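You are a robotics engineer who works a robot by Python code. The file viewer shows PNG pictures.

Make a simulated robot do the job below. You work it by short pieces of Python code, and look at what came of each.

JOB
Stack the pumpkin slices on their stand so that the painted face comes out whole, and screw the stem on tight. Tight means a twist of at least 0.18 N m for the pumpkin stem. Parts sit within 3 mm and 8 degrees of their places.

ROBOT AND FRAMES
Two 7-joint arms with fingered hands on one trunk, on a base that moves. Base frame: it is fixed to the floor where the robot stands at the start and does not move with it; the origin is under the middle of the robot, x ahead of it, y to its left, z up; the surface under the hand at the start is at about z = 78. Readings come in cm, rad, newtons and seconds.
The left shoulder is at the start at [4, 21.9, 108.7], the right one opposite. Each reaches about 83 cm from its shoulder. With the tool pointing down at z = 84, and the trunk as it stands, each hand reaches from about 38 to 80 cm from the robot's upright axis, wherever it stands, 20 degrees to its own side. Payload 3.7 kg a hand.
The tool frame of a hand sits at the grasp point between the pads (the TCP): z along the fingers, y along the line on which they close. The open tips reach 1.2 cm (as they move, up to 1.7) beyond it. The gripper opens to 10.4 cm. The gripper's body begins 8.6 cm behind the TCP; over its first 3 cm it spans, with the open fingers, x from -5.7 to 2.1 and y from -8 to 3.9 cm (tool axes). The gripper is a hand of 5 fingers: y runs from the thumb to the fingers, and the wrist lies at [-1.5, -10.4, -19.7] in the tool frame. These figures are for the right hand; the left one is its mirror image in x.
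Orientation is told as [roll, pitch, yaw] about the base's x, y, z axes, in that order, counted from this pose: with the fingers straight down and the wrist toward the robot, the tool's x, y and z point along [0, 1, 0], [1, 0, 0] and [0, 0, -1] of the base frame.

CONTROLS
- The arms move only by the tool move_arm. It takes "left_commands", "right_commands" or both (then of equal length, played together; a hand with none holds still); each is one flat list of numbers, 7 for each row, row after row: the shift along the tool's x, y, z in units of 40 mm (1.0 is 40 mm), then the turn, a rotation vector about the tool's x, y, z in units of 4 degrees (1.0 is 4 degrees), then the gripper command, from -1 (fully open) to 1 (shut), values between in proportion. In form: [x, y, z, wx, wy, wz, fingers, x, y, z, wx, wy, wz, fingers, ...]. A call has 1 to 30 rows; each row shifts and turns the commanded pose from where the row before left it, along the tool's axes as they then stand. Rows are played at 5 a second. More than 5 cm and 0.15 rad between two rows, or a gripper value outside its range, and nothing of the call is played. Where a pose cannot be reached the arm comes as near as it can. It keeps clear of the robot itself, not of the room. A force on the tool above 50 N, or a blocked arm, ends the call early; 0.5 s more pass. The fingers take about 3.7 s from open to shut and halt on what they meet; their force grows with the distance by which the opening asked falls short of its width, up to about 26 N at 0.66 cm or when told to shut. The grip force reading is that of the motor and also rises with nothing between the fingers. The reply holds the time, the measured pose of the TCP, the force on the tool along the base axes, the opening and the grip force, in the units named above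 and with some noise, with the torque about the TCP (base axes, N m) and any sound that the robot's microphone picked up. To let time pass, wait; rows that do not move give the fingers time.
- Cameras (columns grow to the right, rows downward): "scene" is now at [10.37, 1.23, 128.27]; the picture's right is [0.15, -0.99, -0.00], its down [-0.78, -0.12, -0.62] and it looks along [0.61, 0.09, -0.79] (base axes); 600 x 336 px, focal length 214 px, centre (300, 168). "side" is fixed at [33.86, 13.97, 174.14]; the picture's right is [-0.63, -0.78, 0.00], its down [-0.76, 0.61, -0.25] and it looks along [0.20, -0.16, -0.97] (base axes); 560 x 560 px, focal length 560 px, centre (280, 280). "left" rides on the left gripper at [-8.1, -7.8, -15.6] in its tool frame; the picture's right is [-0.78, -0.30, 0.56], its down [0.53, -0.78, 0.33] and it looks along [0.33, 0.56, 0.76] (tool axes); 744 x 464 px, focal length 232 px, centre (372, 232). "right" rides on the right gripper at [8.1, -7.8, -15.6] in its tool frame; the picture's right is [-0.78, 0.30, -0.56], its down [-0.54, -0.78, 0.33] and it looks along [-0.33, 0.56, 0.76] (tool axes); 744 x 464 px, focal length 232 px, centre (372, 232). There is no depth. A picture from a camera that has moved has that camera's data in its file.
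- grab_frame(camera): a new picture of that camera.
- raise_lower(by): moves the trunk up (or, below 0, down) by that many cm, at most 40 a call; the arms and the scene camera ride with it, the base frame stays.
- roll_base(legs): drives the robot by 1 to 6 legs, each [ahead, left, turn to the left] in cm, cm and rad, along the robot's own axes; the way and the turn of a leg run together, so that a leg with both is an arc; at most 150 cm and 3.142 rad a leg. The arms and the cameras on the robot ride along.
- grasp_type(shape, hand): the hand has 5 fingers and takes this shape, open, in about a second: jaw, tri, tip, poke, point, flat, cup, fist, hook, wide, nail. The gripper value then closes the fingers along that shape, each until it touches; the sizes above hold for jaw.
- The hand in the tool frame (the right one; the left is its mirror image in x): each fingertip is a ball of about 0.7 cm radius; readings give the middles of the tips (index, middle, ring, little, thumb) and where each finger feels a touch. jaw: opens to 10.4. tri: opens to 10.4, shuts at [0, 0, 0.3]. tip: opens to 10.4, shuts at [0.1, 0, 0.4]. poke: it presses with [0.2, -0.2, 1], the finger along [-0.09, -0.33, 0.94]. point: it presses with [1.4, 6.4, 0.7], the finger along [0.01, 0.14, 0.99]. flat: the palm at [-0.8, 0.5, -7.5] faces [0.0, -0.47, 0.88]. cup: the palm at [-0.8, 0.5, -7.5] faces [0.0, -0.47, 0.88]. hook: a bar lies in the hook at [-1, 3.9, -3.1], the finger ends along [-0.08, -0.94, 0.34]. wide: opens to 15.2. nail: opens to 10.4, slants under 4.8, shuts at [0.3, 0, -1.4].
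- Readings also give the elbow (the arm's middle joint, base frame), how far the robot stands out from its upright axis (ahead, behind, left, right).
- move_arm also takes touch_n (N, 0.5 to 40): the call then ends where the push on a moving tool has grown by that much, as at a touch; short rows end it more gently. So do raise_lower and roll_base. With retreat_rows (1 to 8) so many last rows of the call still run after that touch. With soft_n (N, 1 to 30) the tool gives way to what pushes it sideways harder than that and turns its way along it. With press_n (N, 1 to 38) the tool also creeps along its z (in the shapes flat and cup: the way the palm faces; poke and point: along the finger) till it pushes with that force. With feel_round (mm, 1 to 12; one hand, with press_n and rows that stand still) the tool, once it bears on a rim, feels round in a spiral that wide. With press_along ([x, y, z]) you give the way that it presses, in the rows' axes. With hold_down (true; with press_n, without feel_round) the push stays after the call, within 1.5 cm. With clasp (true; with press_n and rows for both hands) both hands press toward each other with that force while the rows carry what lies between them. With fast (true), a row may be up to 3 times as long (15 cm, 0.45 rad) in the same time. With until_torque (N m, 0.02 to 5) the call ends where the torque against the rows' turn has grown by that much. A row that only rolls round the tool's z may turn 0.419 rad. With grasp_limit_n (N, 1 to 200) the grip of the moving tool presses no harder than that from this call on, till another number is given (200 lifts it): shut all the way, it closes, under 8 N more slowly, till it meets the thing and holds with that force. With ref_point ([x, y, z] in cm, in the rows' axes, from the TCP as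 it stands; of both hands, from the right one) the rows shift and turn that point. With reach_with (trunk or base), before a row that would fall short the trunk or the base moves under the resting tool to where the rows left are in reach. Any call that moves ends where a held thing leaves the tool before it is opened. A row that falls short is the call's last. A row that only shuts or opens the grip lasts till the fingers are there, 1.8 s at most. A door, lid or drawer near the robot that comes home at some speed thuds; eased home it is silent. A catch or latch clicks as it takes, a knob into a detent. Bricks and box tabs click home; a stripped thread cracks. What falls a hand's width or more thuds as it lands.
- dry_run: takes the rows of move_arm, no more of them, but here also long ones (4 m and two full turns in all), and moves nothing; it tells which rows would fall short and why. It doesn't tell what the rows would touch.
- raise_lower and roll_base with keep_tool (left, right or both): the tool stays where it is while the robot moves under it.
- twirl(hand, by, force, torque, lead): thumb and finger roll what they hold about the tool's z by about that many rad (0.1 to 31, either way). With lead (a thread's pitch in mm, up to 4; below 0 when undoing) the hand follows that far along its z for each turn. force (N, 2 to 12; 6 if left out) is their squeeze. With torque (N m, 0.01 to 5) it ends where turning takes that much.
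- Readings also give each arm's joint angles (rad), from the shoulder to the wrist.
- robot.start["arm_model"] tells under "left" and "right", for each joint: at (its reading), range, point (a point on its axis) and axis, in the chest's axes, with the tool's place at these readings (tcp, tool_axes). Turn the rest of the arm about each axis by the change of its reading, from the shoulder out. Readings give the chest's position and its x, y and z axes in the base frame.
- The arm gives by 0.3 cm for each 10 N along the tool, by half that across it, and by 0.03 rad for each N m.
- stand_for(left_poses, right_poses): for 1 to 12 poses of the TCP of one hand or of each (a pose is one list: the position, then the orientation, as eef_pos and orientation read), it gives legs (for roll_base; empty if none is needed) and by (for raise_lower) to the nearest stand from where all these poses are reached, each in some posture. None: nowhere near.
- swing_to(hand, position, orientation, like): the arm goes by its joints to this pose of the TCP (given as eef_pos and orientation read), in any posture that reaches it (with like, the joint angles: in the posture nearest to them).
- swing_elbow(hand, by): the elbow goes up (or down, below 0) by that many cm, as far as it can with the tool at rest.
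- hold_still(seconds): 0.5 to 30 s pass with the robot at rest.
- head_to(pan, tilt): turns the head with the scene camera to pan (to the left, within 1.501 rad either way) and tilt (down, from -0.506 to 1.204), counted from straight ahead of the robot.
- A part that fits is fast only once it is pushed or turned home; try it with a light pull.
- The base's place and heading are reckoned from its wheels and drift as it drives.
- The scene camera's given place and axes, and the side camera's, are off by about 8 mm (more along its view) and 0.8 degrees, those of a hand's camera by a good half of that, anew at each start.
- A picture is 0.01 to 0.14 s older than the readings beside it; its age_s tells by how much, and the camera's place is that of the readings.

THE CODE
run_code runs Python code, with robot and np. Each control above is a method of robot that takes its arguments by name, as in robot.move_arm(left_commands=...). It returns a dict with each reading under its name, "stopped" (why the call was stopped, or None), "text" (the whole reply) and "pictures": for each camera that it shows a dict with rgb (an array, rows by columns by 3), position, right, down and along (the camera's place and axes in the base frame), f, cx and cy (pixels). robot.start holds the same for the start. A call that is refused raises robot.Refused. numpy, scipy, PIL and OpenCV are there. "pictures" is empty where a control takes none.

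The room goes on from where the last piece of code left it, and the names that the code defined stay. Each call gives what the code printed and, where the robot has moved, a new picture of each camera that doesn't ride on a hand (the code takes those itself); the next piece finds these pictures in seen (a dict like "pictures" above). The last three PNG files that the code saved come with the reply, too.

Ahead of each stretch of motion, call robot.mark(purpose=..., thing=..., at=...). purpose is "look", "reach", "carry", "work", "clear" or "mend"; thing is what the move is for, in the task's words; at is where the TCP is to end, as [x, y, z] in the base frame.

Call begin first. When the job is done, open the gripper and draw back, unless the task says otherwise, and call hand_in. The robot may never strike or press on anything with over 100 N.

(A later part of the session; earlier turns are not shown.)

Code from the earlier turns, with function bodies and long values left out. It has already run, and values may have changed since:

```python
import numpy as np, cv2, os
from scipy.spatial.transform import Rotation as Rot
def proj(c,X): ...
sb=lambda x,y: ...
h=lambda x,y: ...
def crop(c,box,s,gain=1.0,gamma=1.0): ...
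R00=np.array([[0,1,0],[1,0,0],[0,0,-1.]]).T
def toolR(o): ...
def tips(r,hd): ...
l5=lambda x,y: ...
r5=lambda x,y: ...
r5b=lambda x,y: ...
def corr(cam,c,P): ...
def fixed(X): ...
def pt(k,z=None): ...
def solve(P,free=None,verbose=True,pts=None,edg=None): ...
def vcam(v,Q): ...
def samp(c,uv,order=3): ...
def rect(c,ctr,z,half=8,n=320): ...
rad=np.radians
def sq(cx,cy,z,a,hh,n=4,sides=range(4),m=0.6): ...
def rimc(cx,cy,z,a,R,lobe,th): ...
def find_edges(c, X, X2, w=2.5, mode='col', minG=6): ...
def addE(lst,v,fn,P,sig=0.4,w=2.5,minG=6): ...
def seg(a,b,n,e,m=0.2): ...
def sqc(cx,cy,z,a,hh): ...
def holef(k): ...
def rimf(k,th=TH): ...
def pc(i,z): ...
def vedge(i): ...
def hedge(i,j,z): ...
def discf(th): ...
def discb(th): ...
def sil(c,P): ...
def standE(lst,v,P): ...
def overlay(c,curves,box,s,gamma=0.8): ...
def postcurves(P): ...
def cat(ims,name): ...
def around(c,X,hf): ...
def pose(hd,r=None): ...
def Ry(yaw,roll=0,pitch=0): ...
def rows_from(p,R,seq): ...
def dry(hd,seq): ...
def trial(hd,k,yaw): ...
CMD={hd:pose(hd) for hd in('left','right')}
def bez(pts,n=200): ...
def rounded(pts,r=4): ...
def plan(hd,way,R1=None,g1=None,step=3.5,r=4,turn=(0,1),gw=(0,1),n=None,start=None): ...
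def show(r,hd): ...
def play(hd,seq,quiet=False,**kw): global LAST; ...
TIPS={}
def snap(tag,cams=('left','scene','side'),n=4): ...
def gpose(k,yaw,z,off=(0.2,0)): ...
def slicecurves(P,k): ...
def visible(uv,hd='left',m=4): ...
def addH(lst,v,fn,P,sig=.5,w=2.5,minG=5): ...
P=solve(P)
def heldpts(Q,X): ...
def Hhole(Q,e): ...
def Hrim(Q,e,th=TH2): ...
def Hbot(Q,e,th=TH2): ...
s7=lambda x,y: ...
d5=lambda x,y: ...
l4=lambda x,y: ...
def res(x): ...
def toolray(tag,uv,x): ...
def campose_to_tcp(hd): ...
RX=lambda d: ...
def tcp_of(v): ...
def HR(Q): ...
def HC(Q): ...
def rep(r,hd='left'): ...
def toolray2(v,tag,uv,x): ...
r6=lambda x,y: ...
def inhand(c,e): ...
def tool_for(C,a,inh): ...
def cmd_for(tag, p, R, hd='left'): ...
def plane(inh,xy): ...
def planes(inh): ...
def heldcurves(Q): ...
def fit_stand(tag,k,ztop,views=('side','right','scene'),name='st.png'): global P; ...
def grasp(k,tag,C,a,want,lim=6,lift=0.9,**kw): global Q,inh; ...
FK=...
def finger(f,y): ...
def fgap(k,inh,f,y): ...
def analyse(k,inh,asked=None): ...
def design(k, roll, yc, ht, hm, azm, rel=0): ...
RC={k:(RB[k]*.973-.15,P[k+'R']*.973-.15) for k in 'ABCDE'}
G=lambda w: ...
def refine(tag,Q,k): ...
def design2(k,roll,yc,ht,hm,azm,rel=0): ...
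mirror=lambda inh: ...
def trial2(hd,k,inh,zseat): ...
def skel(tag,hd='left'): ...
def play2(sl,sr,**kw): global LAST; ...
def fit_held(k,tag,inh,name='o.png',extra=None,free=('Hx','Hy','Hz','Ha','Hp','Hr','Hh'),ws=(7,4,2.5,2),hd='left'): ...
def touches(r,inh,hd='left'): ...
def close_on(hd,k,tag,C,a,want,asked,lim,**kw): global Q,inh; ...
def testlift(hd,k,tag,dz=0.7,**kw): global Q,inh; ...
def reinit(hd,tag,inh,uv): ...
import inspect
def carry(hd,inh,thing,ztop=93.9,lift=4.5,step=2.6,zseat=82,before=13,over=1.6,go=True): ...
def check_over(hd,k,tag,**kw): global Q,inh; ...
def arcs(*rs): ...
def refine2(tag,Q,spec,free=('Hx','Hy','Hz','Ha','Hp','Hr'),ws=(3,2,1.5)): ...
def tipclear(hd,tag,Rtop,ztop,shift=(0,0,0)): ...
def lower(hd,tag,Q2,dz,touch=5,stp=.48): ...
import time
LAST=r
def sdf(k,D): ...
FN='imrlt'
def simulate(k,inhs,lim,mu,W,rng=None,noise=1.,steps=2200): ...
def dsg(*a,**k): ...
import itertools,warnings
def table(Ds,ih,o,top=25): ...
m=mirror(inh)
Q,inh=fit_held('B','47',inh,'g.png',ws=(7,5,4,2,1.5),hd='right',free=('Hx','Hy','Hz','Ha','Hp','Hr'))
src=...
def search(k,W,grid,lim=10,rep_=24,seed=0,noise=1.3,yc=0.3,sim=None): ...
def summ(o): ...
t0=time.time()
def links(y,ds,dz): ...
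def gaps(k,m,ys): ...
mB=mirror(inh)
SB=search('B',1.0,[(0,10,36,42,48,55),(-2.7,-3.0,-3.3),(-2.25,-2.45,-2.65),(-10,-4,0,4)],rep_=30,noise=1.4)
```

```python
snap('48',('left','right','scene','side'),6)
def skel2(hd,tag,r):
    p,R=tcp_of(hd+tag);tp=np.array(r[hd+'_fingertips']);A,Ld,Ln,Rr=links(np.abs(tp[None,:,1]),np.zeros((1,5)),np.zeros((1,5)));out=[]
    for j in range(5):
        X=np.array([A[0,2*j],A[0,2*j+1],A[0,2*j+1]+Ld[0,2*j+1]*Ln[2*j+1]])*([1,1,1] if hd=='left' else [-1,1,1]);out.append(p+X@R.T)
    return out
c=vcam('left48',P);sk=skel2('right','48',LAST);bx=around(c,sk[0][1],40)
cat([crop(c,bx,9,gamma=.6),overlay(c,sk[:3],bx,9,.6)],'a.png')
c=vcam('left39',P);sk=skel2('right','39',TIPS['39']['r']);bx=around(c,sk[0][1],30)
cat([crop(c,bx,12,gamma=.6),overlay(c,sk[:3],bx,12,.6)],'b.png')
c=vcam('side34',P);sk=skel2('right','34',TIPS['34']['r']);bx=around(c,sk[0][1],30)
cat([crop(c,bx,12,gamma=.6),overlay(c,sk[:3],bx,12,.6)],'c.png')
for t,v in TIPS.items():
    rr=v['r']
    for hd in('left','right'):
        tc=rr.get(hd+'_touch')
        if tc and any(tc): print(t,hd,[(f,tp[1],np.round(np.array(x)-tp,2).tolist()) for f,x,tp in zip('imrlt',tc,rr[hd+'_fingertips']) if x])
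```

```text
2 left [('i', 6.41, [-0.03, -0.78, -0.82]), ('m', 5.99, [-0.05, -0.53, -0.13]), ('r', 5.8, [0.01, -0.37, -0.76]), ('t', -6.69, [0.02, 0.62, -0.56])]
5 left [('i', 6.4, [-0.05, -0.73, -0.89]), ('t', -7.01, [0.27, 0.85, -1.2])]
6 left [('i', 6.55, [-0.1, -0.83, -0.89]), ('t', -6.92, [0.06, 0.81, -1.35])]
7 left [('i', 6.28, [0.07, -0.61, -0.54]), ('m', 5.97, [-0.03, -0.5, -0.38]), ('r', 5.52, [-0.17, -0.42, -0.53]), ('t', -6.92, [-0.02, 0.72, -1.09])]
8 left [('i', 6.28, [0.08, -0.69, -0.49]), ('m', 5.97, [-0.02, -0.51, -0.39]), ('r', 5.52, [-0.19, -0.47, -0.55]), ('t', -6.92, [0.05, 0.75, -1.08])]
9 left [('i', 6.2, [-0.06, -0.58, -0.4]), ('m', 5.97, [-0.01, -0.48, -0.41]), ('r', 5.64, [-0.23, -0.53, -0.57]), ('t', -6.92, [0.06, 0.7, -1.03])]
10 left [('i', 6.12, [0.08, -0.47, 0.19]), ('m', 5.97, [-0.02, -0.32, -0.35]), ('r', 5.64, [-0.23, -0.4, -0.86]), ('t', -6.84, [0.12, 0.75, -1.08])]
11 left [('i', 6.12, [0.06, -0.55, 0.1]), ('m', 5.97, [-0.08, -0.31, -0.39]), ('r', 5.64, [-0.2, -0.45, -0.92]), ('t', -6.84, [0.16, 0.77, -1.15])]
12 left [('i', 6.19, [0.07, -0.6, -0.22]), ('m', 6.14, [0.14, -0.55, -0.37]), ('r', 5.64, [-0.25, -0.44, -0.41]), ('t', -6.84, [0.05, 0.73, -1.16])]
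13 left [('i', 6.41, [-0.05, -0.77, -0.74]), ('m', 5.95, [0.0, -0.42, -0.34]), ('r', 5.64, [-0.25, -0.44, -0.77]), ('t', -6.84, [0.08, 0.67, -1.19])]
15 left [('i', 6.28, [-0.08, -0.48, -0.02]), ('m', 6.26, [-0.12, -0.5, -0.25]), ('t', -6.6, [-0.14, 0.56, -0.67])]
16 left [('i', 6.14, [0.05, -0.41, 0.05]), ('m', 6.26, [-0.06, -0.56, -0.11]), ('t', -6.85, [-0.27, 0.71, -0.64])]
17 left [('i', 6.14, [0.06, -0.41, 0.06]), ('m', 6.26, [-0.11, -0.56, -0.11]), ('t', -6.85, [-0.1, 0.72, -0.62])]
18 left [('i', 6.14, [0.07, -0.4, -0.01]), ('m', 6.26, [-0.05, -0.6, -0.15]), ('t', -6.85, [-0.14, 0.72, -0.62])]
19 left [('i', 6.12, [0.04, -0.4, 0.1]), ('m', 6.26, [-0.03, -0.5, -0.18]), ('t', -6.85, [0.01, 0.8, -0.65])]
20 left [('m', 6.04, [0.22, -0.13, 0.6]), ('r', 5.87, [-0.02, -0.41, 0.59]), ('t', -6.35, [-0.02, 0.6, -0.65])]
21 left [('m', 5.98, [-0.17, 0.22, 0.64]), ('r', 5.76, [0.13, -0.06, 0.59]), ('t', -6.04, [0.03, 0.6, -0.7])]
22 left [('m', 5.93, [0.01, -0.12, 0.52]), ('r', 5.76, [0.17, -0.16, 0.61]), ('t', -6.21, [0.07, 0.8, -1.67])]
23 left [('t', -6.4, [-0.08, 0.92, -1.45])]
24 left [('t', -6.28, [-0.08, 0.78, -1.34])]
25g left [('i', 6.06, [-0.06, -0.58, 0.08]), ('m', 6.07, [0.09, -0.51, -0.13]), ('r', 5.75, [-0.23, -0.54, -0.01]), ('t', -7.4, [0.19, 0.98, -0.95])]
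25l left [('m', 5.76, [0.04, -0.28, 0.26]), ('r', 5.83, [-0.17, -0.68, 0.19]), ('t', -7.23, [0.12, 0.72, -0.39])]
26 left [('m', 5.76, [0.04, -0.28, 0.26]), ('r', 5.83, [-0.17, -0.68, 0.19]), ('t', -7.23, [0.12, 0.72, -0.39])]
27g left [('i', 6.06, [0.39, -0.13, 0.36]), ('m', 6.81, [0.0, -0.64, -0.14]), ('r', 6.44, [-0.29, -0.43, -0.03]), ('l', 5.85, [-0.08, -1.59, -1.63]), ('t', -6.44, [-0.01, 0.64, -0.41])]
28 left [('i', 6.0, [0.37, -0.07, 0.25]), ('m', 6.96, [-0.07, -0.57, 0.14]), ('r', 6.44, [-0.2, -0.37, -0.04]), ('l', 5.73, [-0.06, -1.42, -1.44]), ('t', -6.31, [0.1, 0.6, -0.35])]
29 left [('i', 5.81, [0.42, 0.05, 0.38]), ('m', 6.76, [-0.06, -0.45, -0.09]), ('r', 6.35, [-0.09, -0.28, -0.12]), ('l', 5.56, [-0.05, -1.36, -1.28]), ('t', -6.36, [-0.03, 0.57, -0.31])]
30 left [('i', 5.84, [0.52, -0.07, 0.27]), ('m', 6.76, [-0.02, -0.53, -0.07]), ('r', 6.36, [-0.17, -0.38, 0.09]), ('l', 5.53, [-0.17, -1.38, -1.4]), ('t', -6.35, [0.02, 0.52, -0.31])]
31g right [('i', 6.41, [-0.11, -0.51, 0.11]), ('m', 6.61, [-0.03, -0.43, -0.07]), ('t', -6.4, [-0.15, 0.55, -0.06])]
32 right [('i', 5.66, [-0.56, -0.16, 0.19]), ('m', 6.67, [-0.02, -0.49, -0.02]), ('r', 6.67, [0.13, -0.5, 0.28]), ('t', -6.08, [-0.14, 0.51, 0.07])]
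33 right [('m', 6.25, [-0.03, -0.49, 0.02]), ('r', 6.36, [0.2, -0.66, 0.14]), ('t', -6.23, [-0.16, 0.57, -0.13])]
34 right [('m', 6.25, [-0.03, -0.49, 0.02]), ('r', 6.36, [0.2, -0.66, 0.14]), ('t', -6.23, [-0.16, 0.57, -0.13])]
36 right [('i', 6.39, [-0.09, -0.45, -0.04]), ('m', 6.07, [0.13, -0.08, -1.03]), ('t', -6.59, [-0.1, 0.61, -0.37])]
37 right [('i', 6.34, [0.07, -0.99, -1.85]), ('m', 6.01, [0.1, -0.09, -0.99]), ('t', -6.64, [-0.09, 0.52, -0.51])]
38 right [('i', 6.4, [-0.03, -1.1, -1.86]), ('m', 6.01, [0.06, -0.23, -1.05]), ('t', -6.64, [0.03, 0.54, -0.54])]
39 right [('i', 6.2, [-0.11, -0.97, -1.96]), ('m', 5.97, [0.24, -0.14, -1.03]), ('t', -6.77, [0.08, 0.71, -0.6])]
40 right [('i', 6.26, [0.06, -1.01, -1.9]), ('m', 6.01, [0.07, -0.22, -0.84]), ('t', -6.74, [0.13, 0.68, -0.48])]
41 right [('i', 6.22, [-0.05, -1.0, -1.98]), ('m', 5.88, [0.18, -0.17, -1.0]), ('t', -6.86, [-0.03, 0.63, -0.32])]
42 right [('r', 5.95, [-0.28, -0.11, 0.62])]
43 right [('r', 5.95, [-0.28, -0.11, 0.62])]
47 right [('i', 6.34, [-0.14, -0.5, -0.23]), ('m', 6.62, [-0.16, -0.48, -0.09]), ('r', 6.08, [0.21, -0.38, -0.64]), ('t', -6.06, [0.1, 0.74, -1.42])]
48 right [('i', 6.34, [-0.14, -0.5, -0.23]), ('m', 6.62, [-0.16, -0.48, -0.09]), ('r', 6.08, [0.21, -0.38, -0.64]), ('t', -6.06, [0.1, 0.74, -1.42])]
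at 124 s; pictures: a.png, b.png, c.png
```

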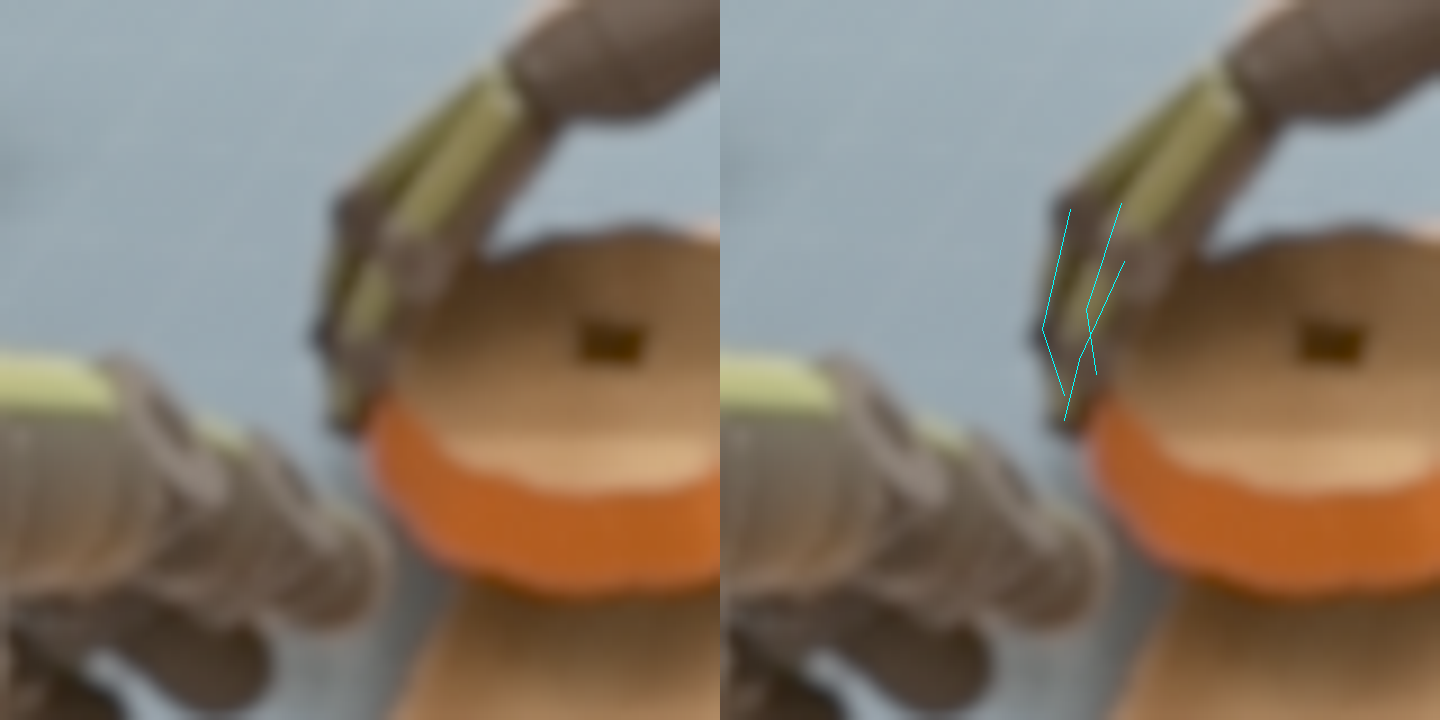

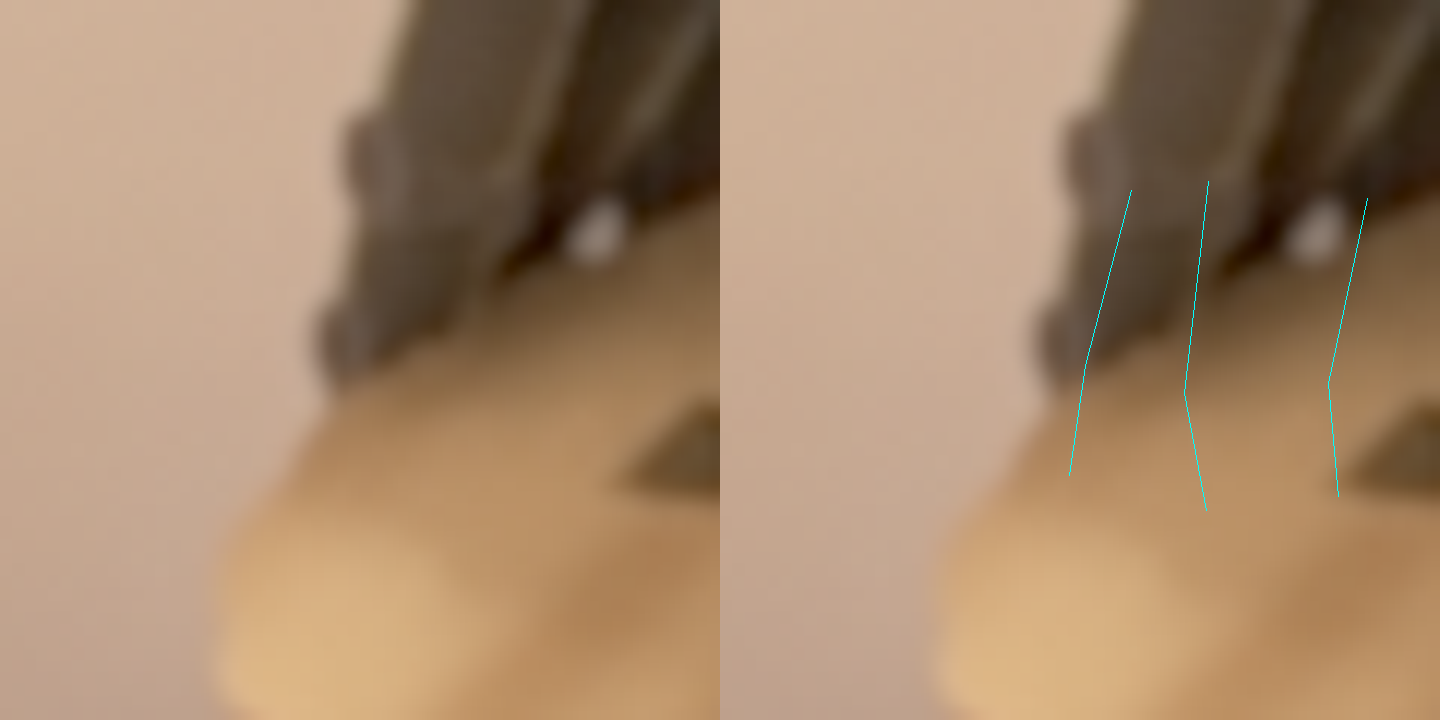

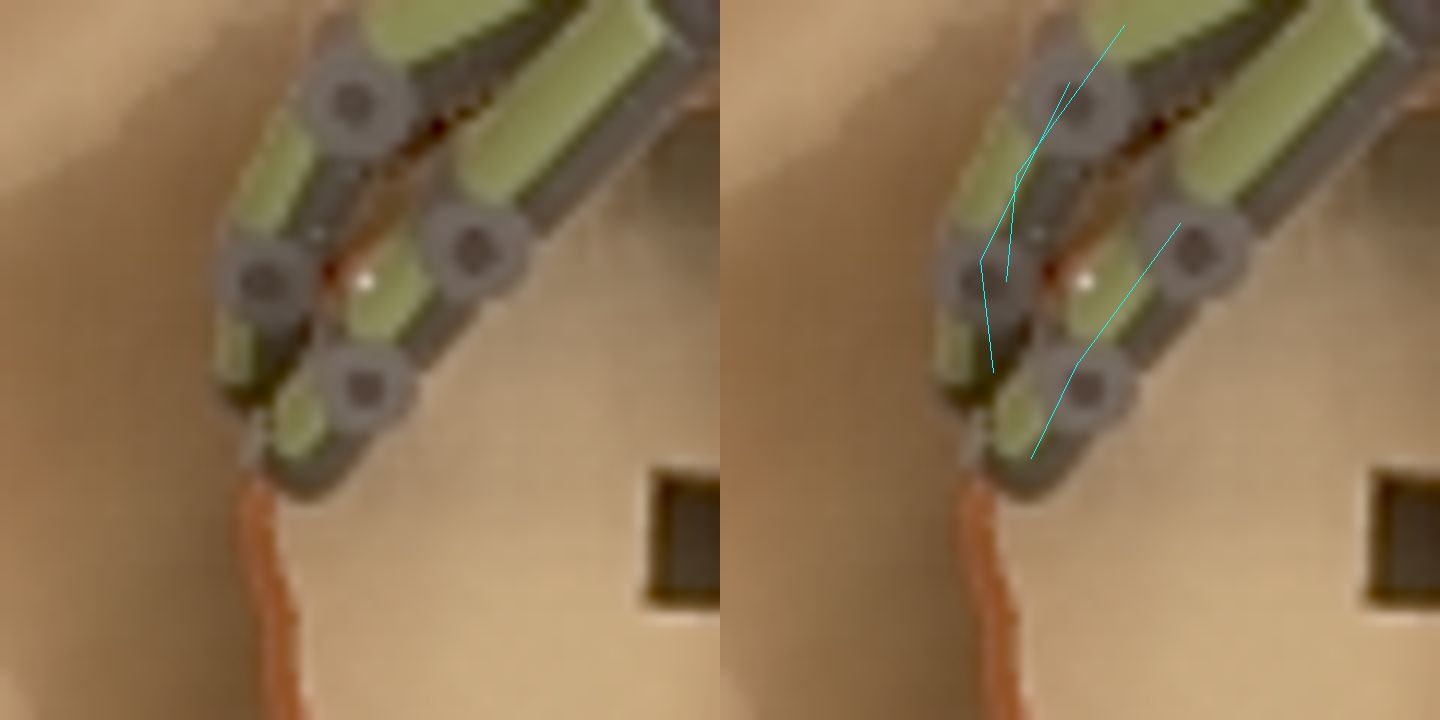

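```python
def links(y,ds,dz):
    A=[];Ld=[];Ln=[];Rr=[]
    for j,f in enumerate(FN):
        x,ys,zs=FK[f];yy=y[:,j];z=np.interp(yy,ys,zs)+dz[:,j]+{'i':.02,'m':.08,'t':.03}.get(f,0)
        s1={'i':np.interp(yy,[4.5,6.3,7.9],[12,19,26]),'m':np.interp(yy,[4.5,6,7.9],[-27,-21,-16]),'r':np.interp(yy,[4.5,5.7,7.9],[-11,-6,0]),'l':20+0*yy,'t':np.interp(yy,[4,5.6,6.3,6.85,7.35,7.9],[-5,6,9,11,22,33])}[f]+ds[:,j]*.7
        s2={'i':np.interp(yy,[5.5,7.9],[13,24])-.3*ds[:,j],'m':np.interp(yy,[5.8,7.9],[4,17]),'r':np.interp(yy,[5.8,7.9],[12,25]),'l':30+0*yy,'t':np.interp(yy,[5.6,6.7],[22,32])}[f]
        l1,l2,r0,r1={'i':(1.0,3,.46,.46),'m':(1.65,2.9,.52,.56),'r':(1.6,2.7,.52,.52),'l':(1.4,2,.55,.7),'t':(2.2,3,.55,.6)}[f];sg=-1 if f=='t' else 1
        a=np.stack([x+0*yy,sg*yy,z],-1);d1=-np.stack([0*yy,sg*np.sin(np.radians(s1)),np.cos(np.radians(s1))],-1);d2=-np.stack([0*yy,sg*np.sin(np.radians(s2)),np.cos(np.radians(s2))],-1)
        A+=[a,a+l1*d1];Ld+=[d1,d2];Ln+=[l1,l2];Rr+=[r0,r1]
    return np.stack(A,1),np.stack(Ld,1),np.array(Ln),np.array(Rr)
RC.update(D=(6.12,5.77),B=(5.78,4.87))
print('D',gaps('D',inhand([-.37,-.3,-1.42],[-12,-5,40.6]),[6.37,6.01,5.71,5.58,6.64]))
print('D0',gaps('D',inhand([-.39,-.22,-1.55],[-12,-5,38.3]),[6.39,6.07,5.97,5.69,6.59]))
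print('B',gaps('B',mB,[6.34,6.62,6.08,5.61,6.06]))
summ(simulate2('D',[inhand([-.29,.6,-1.62],[-9.5,-5.4,38.1])]*40,12,np.linspace(.22,.32,40),1.35,steps=1800))
summ(simulate2('B',[mB]*40,9,np.linspace(.22,.32,40),1.,steps=1800))
SB=search('B',1.0,[(0,20,30,38,46,55,64),(-2.7,-3.0,-3.3),(-2.25,-2.45,-2.7),(-10,-5,-1,3)],rep_=30,noise=1.4);table(*SB,top=24)
```

```text
D [-0.06 -0.18 -0.09  0.19  0.06 -0.08  0.38  0.23 -0.12  0.43]
D0 [-0.15 -0.28 -0.08  0.16  0.16  0.06  0.42  0.28 -0.12  0.34]
B [-0.07 -0.14 -0.03  0.89 -0.22  0.28  0.28  0.46  0.03  0.19]
held 0.3 roll [0.24 4.26 6.36 8.09] X [-0.29 -0.19 -1.4 ] th [-1.42 -2.62 -3.46 -2.91 -0.68] fn [ 0.    4.09  4.48  0.    0.    1.27  0.    0.   11.52  0.  ] y [6.61 6.29 5.95 5.64 6.51]
held 0.4 roll [ 2.96  5.17 51.63 56.2 ] X [-0.78  0.69 -1.48] th [ 0.05 -1.09 -2.23 -2.63 -2.98] fn [0.   0.   2.1  0.   4.47 0.   0.   0.   6.76 0.04] y [6.   6.26 6.1  5.32 6.04]
(0, -2.7, -2.25, -10) good 0.93 held 0.93 de [0.6 0.3] sd [0.7 0.4] dz -0.04 tiph [-2.3 -2.5 -2.1 -0.6 -2.7] fn [ 3  0  3  0  3  0  0  0 10  0]
(0, -2.7, -2.25, -5) good 0.90 held 0.93 de [0.5 0.8] sd [0.6 2.7] dz -0.04 tiph [-2.3 -2.5 -2.1 -0.6 -2.7] fn [ 3  0  4  0  3  0  0  0 10  0]
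(0, -3.3, -2.45, 3) good 0.90 held 0.97 de [0.4 3.2] sd [0.7 6.8] dz -0.09 tiph [-2.2 -2.6 -2.4 -0.8 -3.4] fn [ 2  1  4  0  3  0  0  0 10  0]
(0, -3.3, -2.25, -1) good 0.90 held 0.90 de [0.2 0.6] sd [0.5 0.7] dz -0.05 tiph [-2.2 -2.4 -2.1 -0.5 -3.4] fn [ 2  1  4  0  3  0  0  0 10  0]
(0, -3.3, -2.45, -1) good 0.90 held 0.93 de [0.3 2. ] sd [1.6 4.2] dz -0.11 tiph [-2.3 -2.6 -2.4 -0.7 -3.3] fn [2 1 4 0 3 0 0 0 9 0]
(30, -3.0, -2.25, 3) good 0.90 held 0.90 de [-0.1  1.2] sd [0.3 2.2] dz -0.06 tiph [-1.4 -2.3 -3.  -2.4 -3. ] fn [ 1  3  4  0  2  0  0  0 10  0]
(30, -3.3, -2.45, -1) good 0.90 held 0.90 de [-0.1  0.4] sd [0.5 0.5] dz -0.06 tiph [-1.5 -2.6 -3.2 -2.5 -3.4] fn [0 4 4 0 2 0 0 0 9 0]
(30, -3.0, -2.25, -1) good 0.87 held 0.90 de [-0.2  0.7] sd [0.2 2.4] dz -0.05 tiph [-1.5 -2.4 -3.1 -2.4 -3. ] fn [ 0  3  4  0  3  0  0  0 10  0]
(0, -3.0, -2.25, -5) good 0.87 held 0.87 de [0.5 0.4] sd [0.8 0.4] dz -0.05 tiph [-2.3 -2.5 -2.1 -0.5 -3.1] fn [ 2  1  4  0  3  0  0  0 10  0]
(0, -3.3, -2.7, -5) good 0.87 held 0.90 de [0.8 1.1] sd [0.9 2.8] dz -0.05 tiph [-2.5 -2.9 -2.5 -0.9 -3.3] fn [ 2  1  3  0  3  0  0  0 10  0]
(0, -3.3, -2.45, -10) good 0.87 held 0.87 de [0.5 0.6] sd [0.7 2. ] dz -0.05 tiph [-2.5 -2.7 -2.2 -0.7 -3.3] fn [ 2  1  3  0  3  0  0  1 10  0]
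(0, -2.7, -2.25, -1) good 0.87 held 0.87 de [1.  1.1] sd [1.2 1.3] dz -0.03 tiph [-2.3 -2.6 -2.3 -0.6 -2.8] fn [ 3  1  4  0  3  0  0  0 10  0]
(46, -3.0, -2.25, -1) good 0.87 held 0.87 de [-0.1  0. ] sd [0.2 0.3] dz -0.04 tiph [-1.  -2.3 -3.4 -3.4 -3. ] fn [0 4 5 0 0 1 0 0 9 1]
(30, -3.3, -2.45, 3) good 0.83 held 0.97 de [-0.5  3.1] sd [1.6 7.2] dz -0.13 tiph [-1.4 -2.6 -3.3 -2.7 -3.2] fn [1 3 4 0 1 0 0 0 9 0]
(0, -3.3, -2.25, -10) good 0.83 held 0.83 de [0.4 0.2] sd [0.7 0.5] dz -0.05 tiph [-2.3 -2.5 -2.1 -0.6 -3.4] fn [ 2  1  3  0  3  0  0  0 10  0]
(0, -3.0, -2.25, -1) good 0.83 held 0.90 de [1. 3.] sd [1.7 9.9] dz -0.09 tiph [-2.1 -2.4 -2.2 -0.7 -3.1] fn [ 2  1  4  0  3  0  0  0 10  0]
(20, -3.0, -2.45, -10) good 0.83 held 0.87 de [-0.2  0. ] sd [0.8 0.3] dz -0.06 tiph [-1.9 -2.6 -2.9 -1.9 -2.9] fn [ 1  2  3  0  3  0  2  0 10  0]
(0, -3.3, -2.25, -5) good 0.83 held 0.83 de [0.1 0.4] sd [0.4 0.4] dz -0.05 tiph [-2.2 -2.4 -2.1 -0.5 -3.4] fn [ 2  1  4  0  3  0  0  0 10  0]
(20, -2.7, -2.25, -1) good 0.83 held 0.87 de [0.1 1.6] sd [0.4 4.6] dz -0.05 tiph [-1.7 -2.4 -2.8 -1.8 -2.8] fn [ 1  2  4  0  3  0  0  0 10  0]
(30, -3.3, -2.25, -1) good 0.83 held 0.93 de [0.  4.5] sd [ 0.9 13.5] dz -0.19 tiph [-1.2 -2.2 -2.9 -2.4 -3.3] fn [0 3 4 0 3 0 0 0 9 0]
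(0, -3.3, -2.45, -5) good 0.83 held 0.87 de [0.5 1.2] sd [0.9 2.6] dz -0.04 tiph [-2.4 -2.7 -2.4 -0.8 -3.4] fn [ 2  1  4  0  3  0  0  0 10  0]
(0, -3.0, -2.7, -1) good 0.83 held 0.87 de [1.5 1.7] sd [1.3 2.7] dz -0.03 tiph [-2.6 -3.  -2.6 -1.  -3.1] fn [ 2  1  3  0  3  0  0  0 10  0]
(20, -3.3, -2.45, -10) good 0.83 held 0.83 de [-0.2 -0. ] sd [0.4 0.1] dz -0.06 tiph [-1.8 -2.6 -2.8 -1.8 -3.3] fn [ 0  3  3  0  3  0  1  0 10  0]
(0, -3.0, -2.45, -5) good 0.83 held 0.83 de [1.  0.4] sd [1.1 0.7] dz -0.03 tiph [-2.4 -2.7 -2.3 -0.7 -3.1] fn [ 2  1  3  0  3  0  0  0 10  0]
at 124 s; pictures: none, as the robot has not moved
```

```python
wL=dsg('B',32,0.35,-3.2,-2.45,-1.5,rel=3);wantB=mirror(wL);print(wL[0],np.degrees(Rot.from_matrix(R00@wL[1]).as_euler('zyx')))
summ(simulate2('B',[wL]*80,10,np.linspace(.24,.34,80),1.,steps=1800))
CB=np.array([49.85,-3.2,83.58]);aB=rad(8.4)
p,R=cmd_for('47',*tool_for(CB,aB,wantB),hd='right');print(p-CMD['right'][0])
robot.mark(purpose='mend',thing='fourth pumpkin slice',at=list(map(float,p)))
g=G(13.6);seq=[(CMD['right'][0],CMD['right'][1],g)]*2+plan('right',[p],R,g1=g,gw=(-1,0),n=4);seq+=[seq[-1]]
r=play('right',seq,quiet=True);rep(r,'right')
snap('49',('right',),3);p,R=tcp_of('right49');inh=(R.T@(CB-p),R.T@Rot.from_euler('z',aB).as_matrix())
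Q,inh=fit_held('B','49',inh,'o.png',ws=(7,4,2,1.5),hd='right');touches(r,inh,'right')
```

```text
[-0.79  0.35 -2.5 ] [ 3.    6.68 32.  ]
held 0.85 roll [ 0.13  0.24  0.9  11.96] X [-0.83  0.39 -2.41] th [-1.53 -2.62 -3.3  -2.67 -3.24] fn [0.   3.39 3.58 0.   1.62 0.   0.   0.   9.55 0.  ] y [6.29 6.12 5.78 5.39 6.25]
[ 0.44 -0.04 -0.26]
t 126.3 None tcp [49.83, -2.54, 80.98] F [-0.2, 0.5, 0.4] Ftool [ 0.7 -0.  -0.1] Ttool [-0.02 -0.01  0.03] gap 13.7 grip 0.1
  tips [[0.66, 7.37, -0.78], [-1.17, 7.62, -0.71], [-2.79, 7.65, -0.89], [-4.27, 6.96, -2.98], [-0.02, -7.64, -0.78]]
  touch None
rms 0.50615958863361 72
Hx=49.994±0.022, Hy=-3.092±0.011, Hz=83.532±0.034, Ha=0.145±0.007, Hp=0.005±0.006, Hr=-0.005±0.006, Hh=0.912±0.006
tcp [49.84 -2.44 80.91] top centre in tool (as left) [-0.8   0.34 -2.57] rel yaw,pitch,roll [ 3.5  7.3 32.1] world [ 8.3  0.3 -0.3] bottom [49.99 -3.1  81.53]
  i: tip r=7.22 h=-0.68 az=-10
  m: tip r=7.59 h=-1.67 az=2
  r: tip r=7.97 h=-2.37 az=12
  l: tip r=8.22 h=-1.48 az=30
  t: tip r=7.67 h=-2.95 az=178
at 126 s; pictures: scene, side, o.png
```

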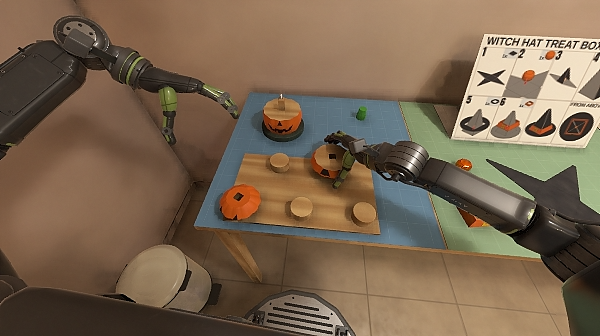

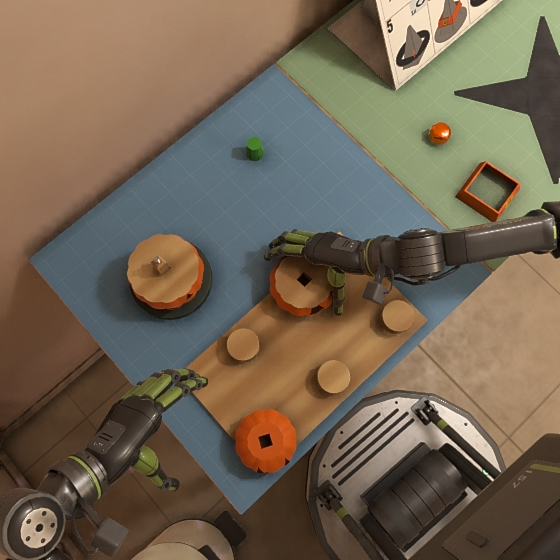

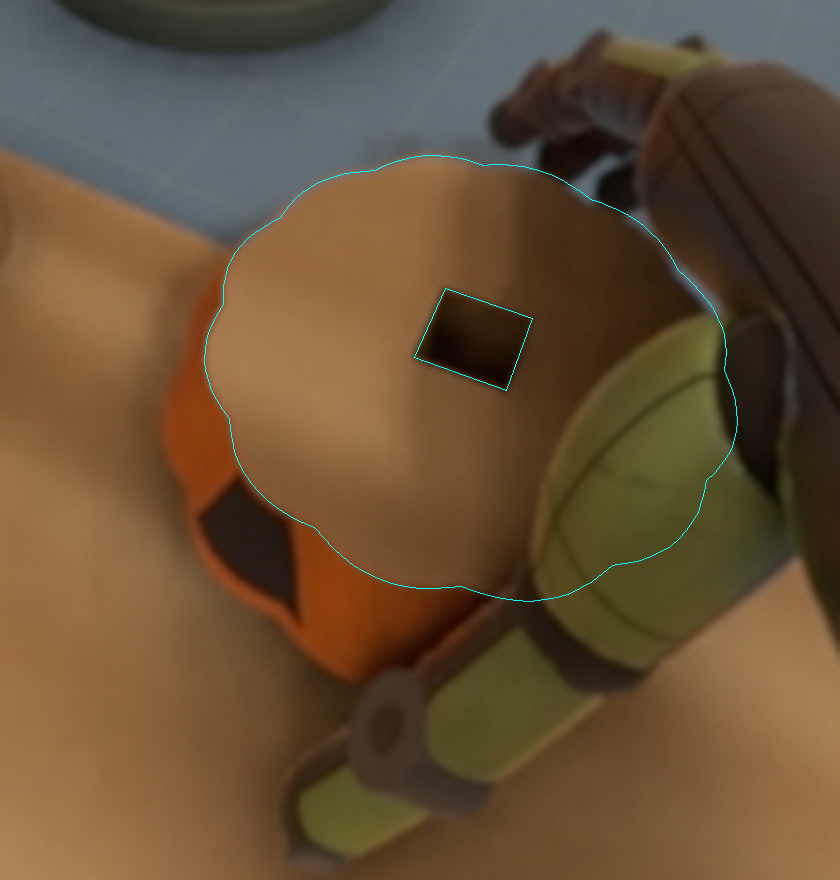

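```python
def hole_uv(hd,tag,inh):
    c=vcam(hd+tag,P);p,R=tcp_of(hd+tag);u0=proj(c,(p+R@inh[0])[None])[0]
    g=cv2.GaussianBlur(np.asarray(c['rgb'],np.float32)[...,0],(0,0),5)/(8+cv2.GaussianBlur(np.asarray(c['rgb'],np.float32)[...,0],(0,0),14))
    x0,y0=int(u0[0])-16,int(u0[1])-16;s=g[y0:y0+33,x0:x0+33];j=np.unravel_index(s.argmin(),s.shape);return (x0+j[1]+.5,y0+j[0]+.5)
p,R=CMD['right'];r=play('right',[(p,R,G(9.4))]*4,quiet=True,grasp_limit_n=7.8);rep(r,'right')
snap('50',('right',),3);print(hole_uv('right','50',inh),hole_uv('right','49',inh))
Q,inh=fit_held('B','50',inh,'g.png',ws=(8,6,4,2,1.5),hd='right',free=('Hx','Hy','Hz','Ha','Hp','Hr'));touches(r,inh,'right')
```

```text
t 128.2 None tcp [49.8, -2.57, 81.02] F [-0.15, -0.13, 0.75] Ftool [ 0.3 -0.1 -0.7] Ttool [ 0.04 -0.01  0.05] gap 12.21 grip 7.4
  tips [[0.72, 6.21, 0.05], [-1.24, 6.0, 0.24], [-2.82, 5.75, 0.0], [-4.3, 5.61, -1.92], [-0.03, -6.65, -0.2]]
  touch [[0.55, 5.17, -1.83], [-0.87, 5.74, -0.36], None, None, [-0.3, -5.08, -2.52]]
(np.float64(384.5), np.float64(255.5)) (np.float64(386.5), np.float64(255.5))
rms 0.5578237301384945 73
Hx=49.834±0.022, Hy=-2.963±0.012, Hz=83.609±0.036, Ha=0.159±0.007, Hp=0.006±0.006, Hr=-0.014±0.006
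tcp [49.68 -2.57 81.04] top centre in tool (as left) [-1.    0.38 -2.38] rel yaw,pitch,roll [ 2.5  7.4 32.8] world [ 9.1  0.3 -0.8] bottom [49.82 -2.99 81.61]
  i: tip r=6.16 h=-1.42 az=-13 | touch r=4.84 h=-0.08 az=-2
  m: tip r=6.04 h=-2.66 az=2 | touch r=5.69 h=-1.99 az=2
  r: tip r=6.16 h=-3.34 az=16
  l: tip r=7.01 h=-2.55 az=34
  t: tip r=6.67 h=-3.28 az=-180 | touch r=5.46 h=-1.29 az=165
at 128 s; pictures: scene, side, g.png
```

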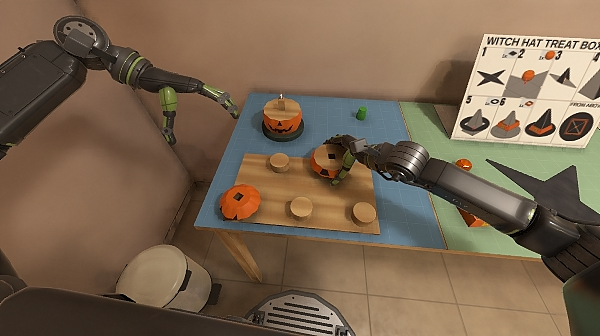

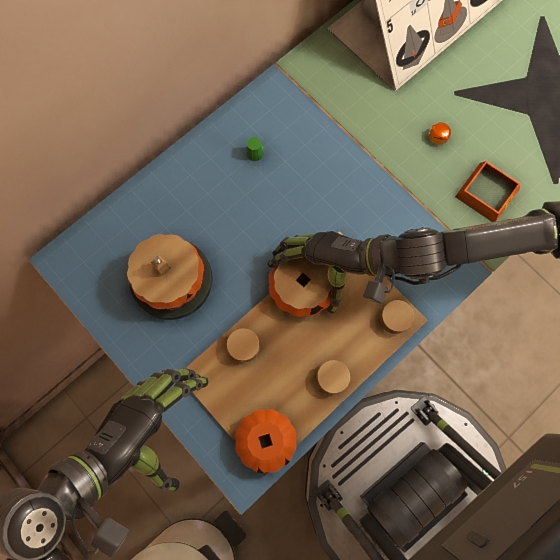

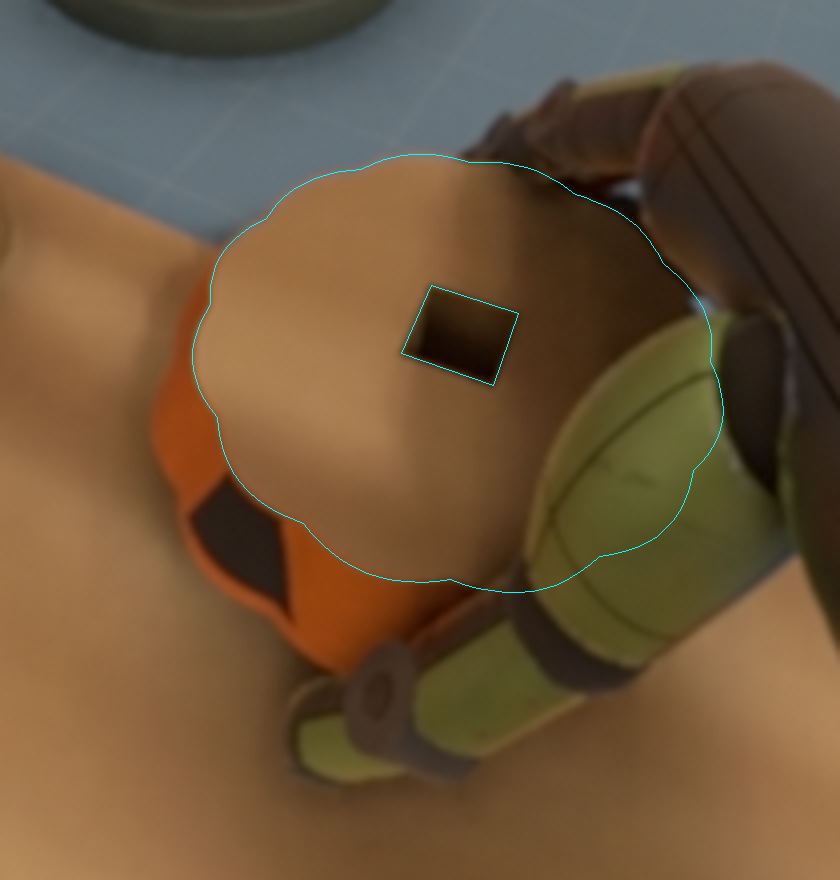

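```python
print(gaps('B',mirror(inh),[6.21,6.0,5.75,5.61,6.65]))
p,R=CMD['right'];r=play('right',[(p,R,G(9.4))]*3,quiet=True,grasp_limit_n=14);rep(r,'right')
snap('51',('right',),3)
Q,inh=fit_held('B','51',inh,'g.png',ws=(8,6,4,2,1.5),hd='right',free=('Hx','Hy','Hz','Ha','Hp','Hr'));touches(r,inh,'right')
```

```text
[-0.05 -0.1  -0.06  0.4   0.12  0.15  0.67  0.61  0.25  0.38]
t 129.0 None tcp [49.8, -2.53, 81.01] F [-0.68, -0.71, 1.7] Ftool [ 0.5 -0.6 -1.8] Ttool [ 0.07 -0.03  0.04] gap 12.12 grip 14.1
  tips [[0.74, 6.34, 0.05], [-1.09, 5.99, 0.29], [-2.82, 5.75, 0.0], [-4.3, 5.61, -1.92], [0.16, -6.14, -0.1]]
  touch [[0.73, 5.32, -1.88], [-1.01, 5.91, -0.49], None, None, [0.04, -5.39, -1.65]]
rms 0.570196007377905 74
Hx=49.985±0.022, Hy=-2.848±0.012, Hz=83.613±0.035, Ha=0.147±0.007, Hp=0.006±0.006, Hr=-0.011±0.006
tcp [49.69 -2.53 81.03] top centre in tool (as left) [-1.04  0.53 -2.35] rel yaw,pitch,roll [ 3.2  7.3 32.6] world [ 8.4  0.3 -0.7] bottom [49.97 -2.87 81.61]
  i: tip r=6.13 h=-1.43 az=-13 | touch r=4.82 h=0.05 az=-3
  m: tip r=5.85 h=-2.65 az=0 | touch r=5.72 h=-1.97 az=4
  r: tip r=6.02 h=-3.36 az=16
  l: tip r=6.92 h=-2.57 az=35
  t: tip r=6.34 h=-3.19 az=-179 | touch r=5.75 h=-1.87 az=172
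at 129 s; pictures: scene, side, g.png
```

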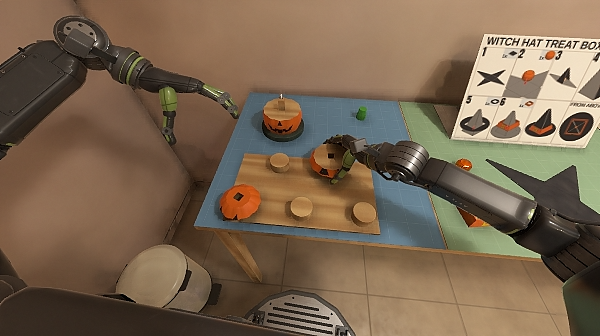

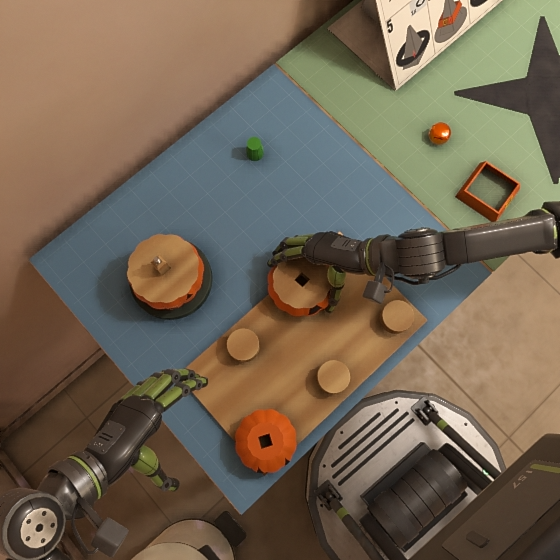

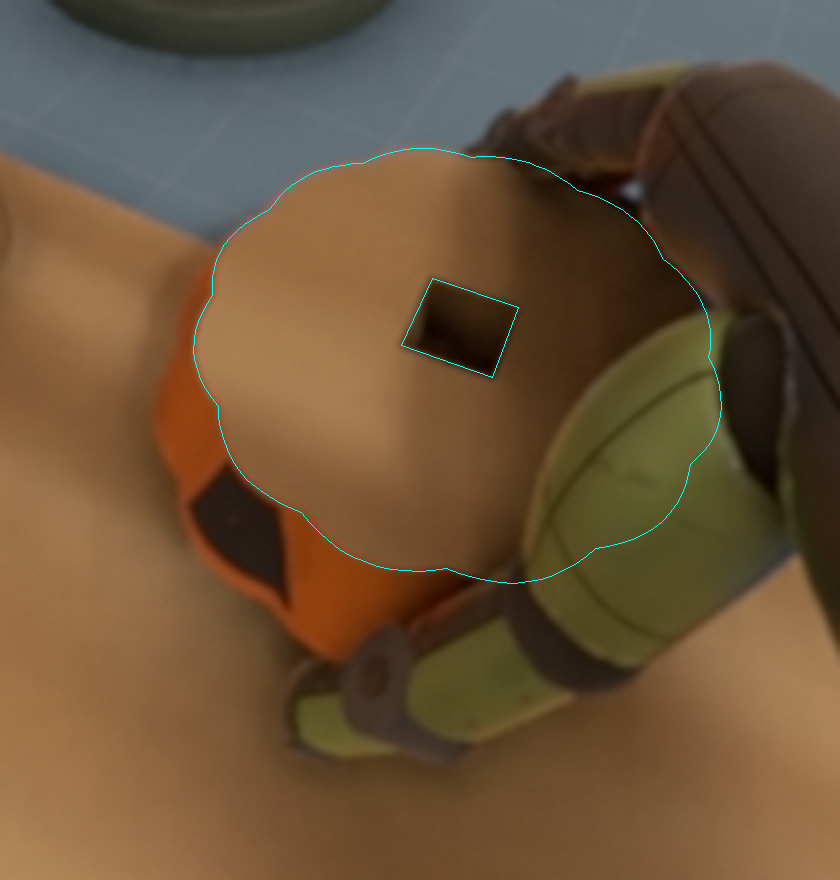

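```python
robot.mark(purpose='carry',thing='fourth pumpkin slice',at=[P['Sx'],P['Sy'],87.0])
F6=('Hx','Hy','Hz','Ha','Hp','Hr')
testlift('right','B','52',0.75,free=F6)
```

```text
t 130.5 None tcp [49.85, -2.55, 81.75] F [0.05, -0.31, -0.55] Ftool [-0.6 -0.1  0.3] Ttool [-0.   -0.01  0.02] gap 10.98 grip 14.4
  tips [[0.64, 6.1, 0.12], [-1.14, 5.83, 0.31], [-2.82, 5.75, 0.0], [-4.3, 5.61, -1.92], [0.02, -6.17, -0.03]]
  touch [[0.68, 5.02, -1.78], [-0.98, 5.56, -0.44], None, None, [0.01, -5.56, -1.61]]
rms 0.5749566128698708 74
Hx=49.672±0.022, Hy=-2.892±0.012, Hz=84.052±0.036, Ha=0.144±0.007, Hp=0.013±0.005, Hr=-0.045±0.006
tcp [49.58 -2.64 81.5 ] top centre in tool (as left) [-1.12  0.34 -2.29] rel yaw,pitch,roll [ 3.1  8.1 34.5] world [ 8.2  0.8 -2.6] bottom [49.65 -2.98 82.05]
  i: tip r=6.10 h=-1.42 az=-12 | touch r=4.73 h=0.00 az=-2
  m: tip r=5.93 h=-2.61 az=1 | touch r=5.59 h=-1.95 az=4
  r: tip r=6.25 h=-3.31 az=15
  l: tip r=7.11 h=-2.59 az=34
  t: tip r=6.11 h=-3.38 az=-180 | touch r=5.70 h=-2.01 az=172
at 131 s; pictures: scene, side, o.png
```

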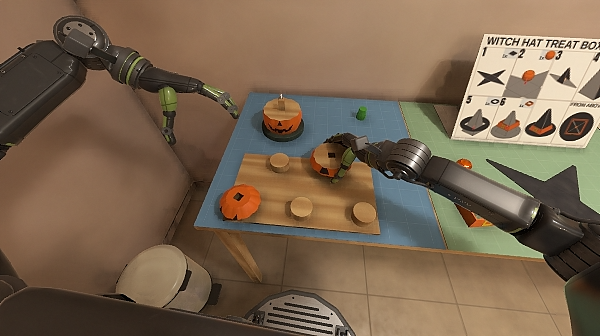

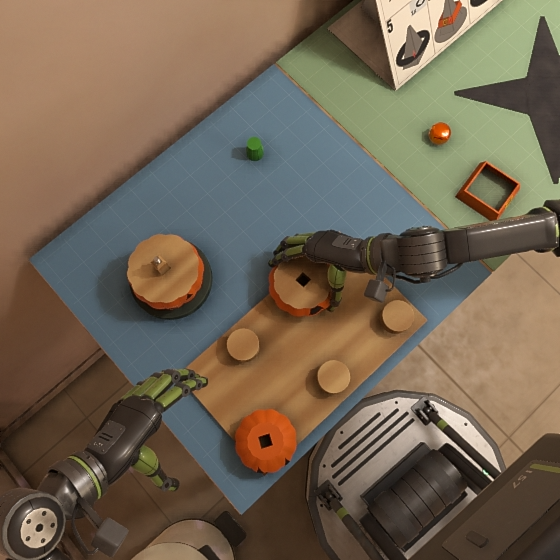

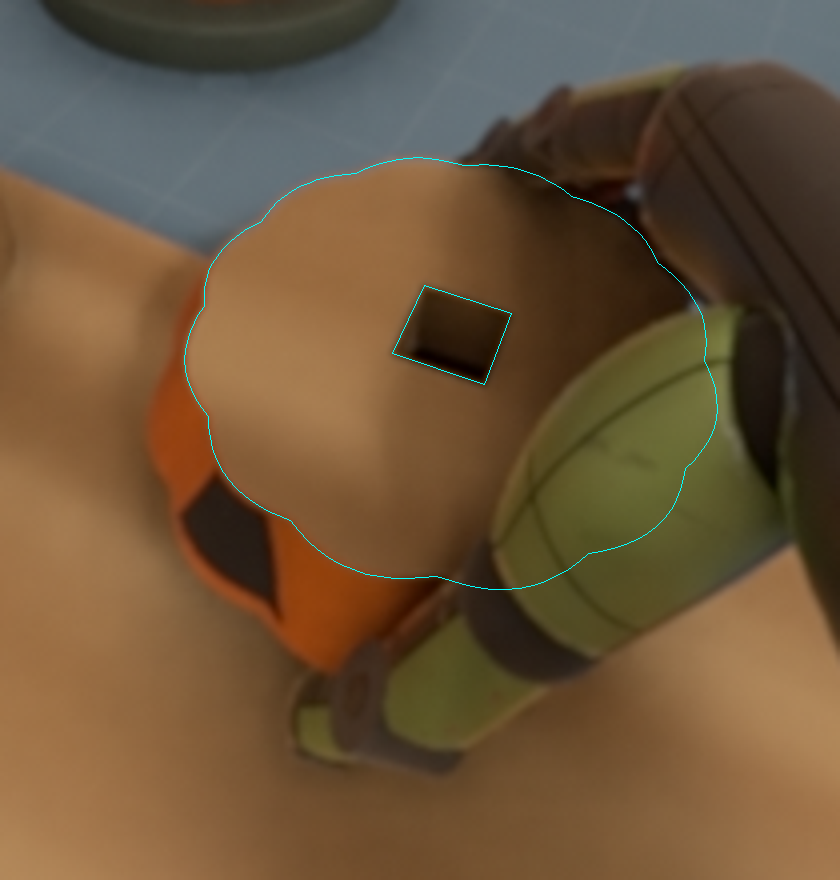

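```python
i0=inh
testlift('right','B','53',0.9,free=F6)
dp=np.linalg.norm(inh[0]-i0[0]);da=np.degrees(np.linalg.norm(Rot.from_matrix(i0[1].T@inh[1]).as_rotvec()));print('creep',dp,da)
if dp<0.13 and da<1.5:
    r=carry('right',inh,'fourth pumpkin slice',ztop=94.2,lift=7.5,zseat=88,step=2.2,before=13.5,over=1.2)
    if r and not r['stopped']: check_over('right','B','54',free=F6)
```

```text
t 132.0 None tcp [49.73, -2.74, 82.42] F [0.1, 0.15, -1.04] Ftool [-0.5  0.   1. ] Ttool [-0.01 -0.03  0.03] gap 11.02 grip 14.0
  tips [[0.57, 5.99, 0.08], [-1.14, 5.83, 0.31], [-2.82, 5.75, 0.0], [-4.3, 5.61, -1.92], [0.02, -6.17, -0.03]]
  touch [[0.6, 5.11, -1.77], [-0.86, 5.58, -0.32], None, None, [0.08, -5.65, -1.59]]
rms 0.6302562203892181 74
Hx=49.782±0.022, Hy=-2.810±0.012, Hz=85.066±0.037, Ha=0.148±0.007, Hp=0.011±0.006, Hr=-0.034±0.006
tcp [49.68 -2.56 82.57] top centre in tool (as left) [-1.09  0.35 -2.23] rel yaw,pitch,roll [ 3.  8. 34.] world [ 8.5  0.6 -1.9] bottom [49.76 -2.88 83.07]
  i: tip r=5.96 h=-1.40 az=-11 | touch r=4.81 h=0.01 az=-1
  m: tip r=5.91 h=-2.56 az=1 | touch r=5.58 h=-1.92 az=3
  r: tip r=6.24 h=-3.25 az=16
  l: tip r=7.11 h=-2.51 az=34
  t: tip r=6.13 h=-3.31 az=-180 | touch r=5.81 h=-1.92 az=172
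creep 0.05967887803014634 0.5509501974103412
[65.45 14.48 91.71] 19 every row is in reach
right fingertips at the last pose, as now bent (base frame): [[71.2, 15.8, 86.8], [71.3, 14.5, 85.6], [71.6, 12.9, 84.9], [71.5, 10.6, 85.6], [59.3, 13.8, 84.9]]
nearest other tip to slice centre 18.0
t 136.1 None tcp [65.37, 14.61, 91.8] F [-0.1, -1.0, -1.8] Ftool [-1.8 -0.5  0.9] Ttool [-0.01 -0.    0.02] gap 11.1 grip 14.3
  tips [[0.61, 6.04, 0.21], [-1.15, 5.68, 0.41], [-2.82, 5.75, 0.0], [-4.3, 5.61, -1.92], [0.01, -6.28, -0.14]]
  touch [[0.72, 5.03, -1.73], [-0.84, 5.55, -0.34], None, None, [0.1, -5.65, -1.59]]
rms 0.8622329236255676 71
Hx=65.216±0.025, Hy=14.251±0.014, Hz=94.379±0.042, Ha=0.067±0.007, Hp=0.019±0.006, Hr=0.003±0.006
tcp [65.25 14.61 91.87] top centre in tool (as left) [-1.1   0.26 -2.26] rel yaw,pitch,roll [ 2.8  8.9 33.7] world [3.8 1.1 0.2] bottom [65.18 14.26 92.38]
  i: tip r=6.14 h=-1.41 az=-12 | touch r=4.81 h=0.09 az=-3
  m: tip r=5.90 h=-2.60 az=1 | touch r=5.66 h=-1.83 az=3
  r: tip r=6.37 h=-3.16 az=16
  l: tip r=7.22 h=-2.42 az=34
  t: tip r=6.10 h=-3.36 az=180 | touch r=5.69 h=-2.02 az=173
post 65.39 14.14 3.9
at 136 s; pictures: scene, side, o.png, r.png, s.png
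```

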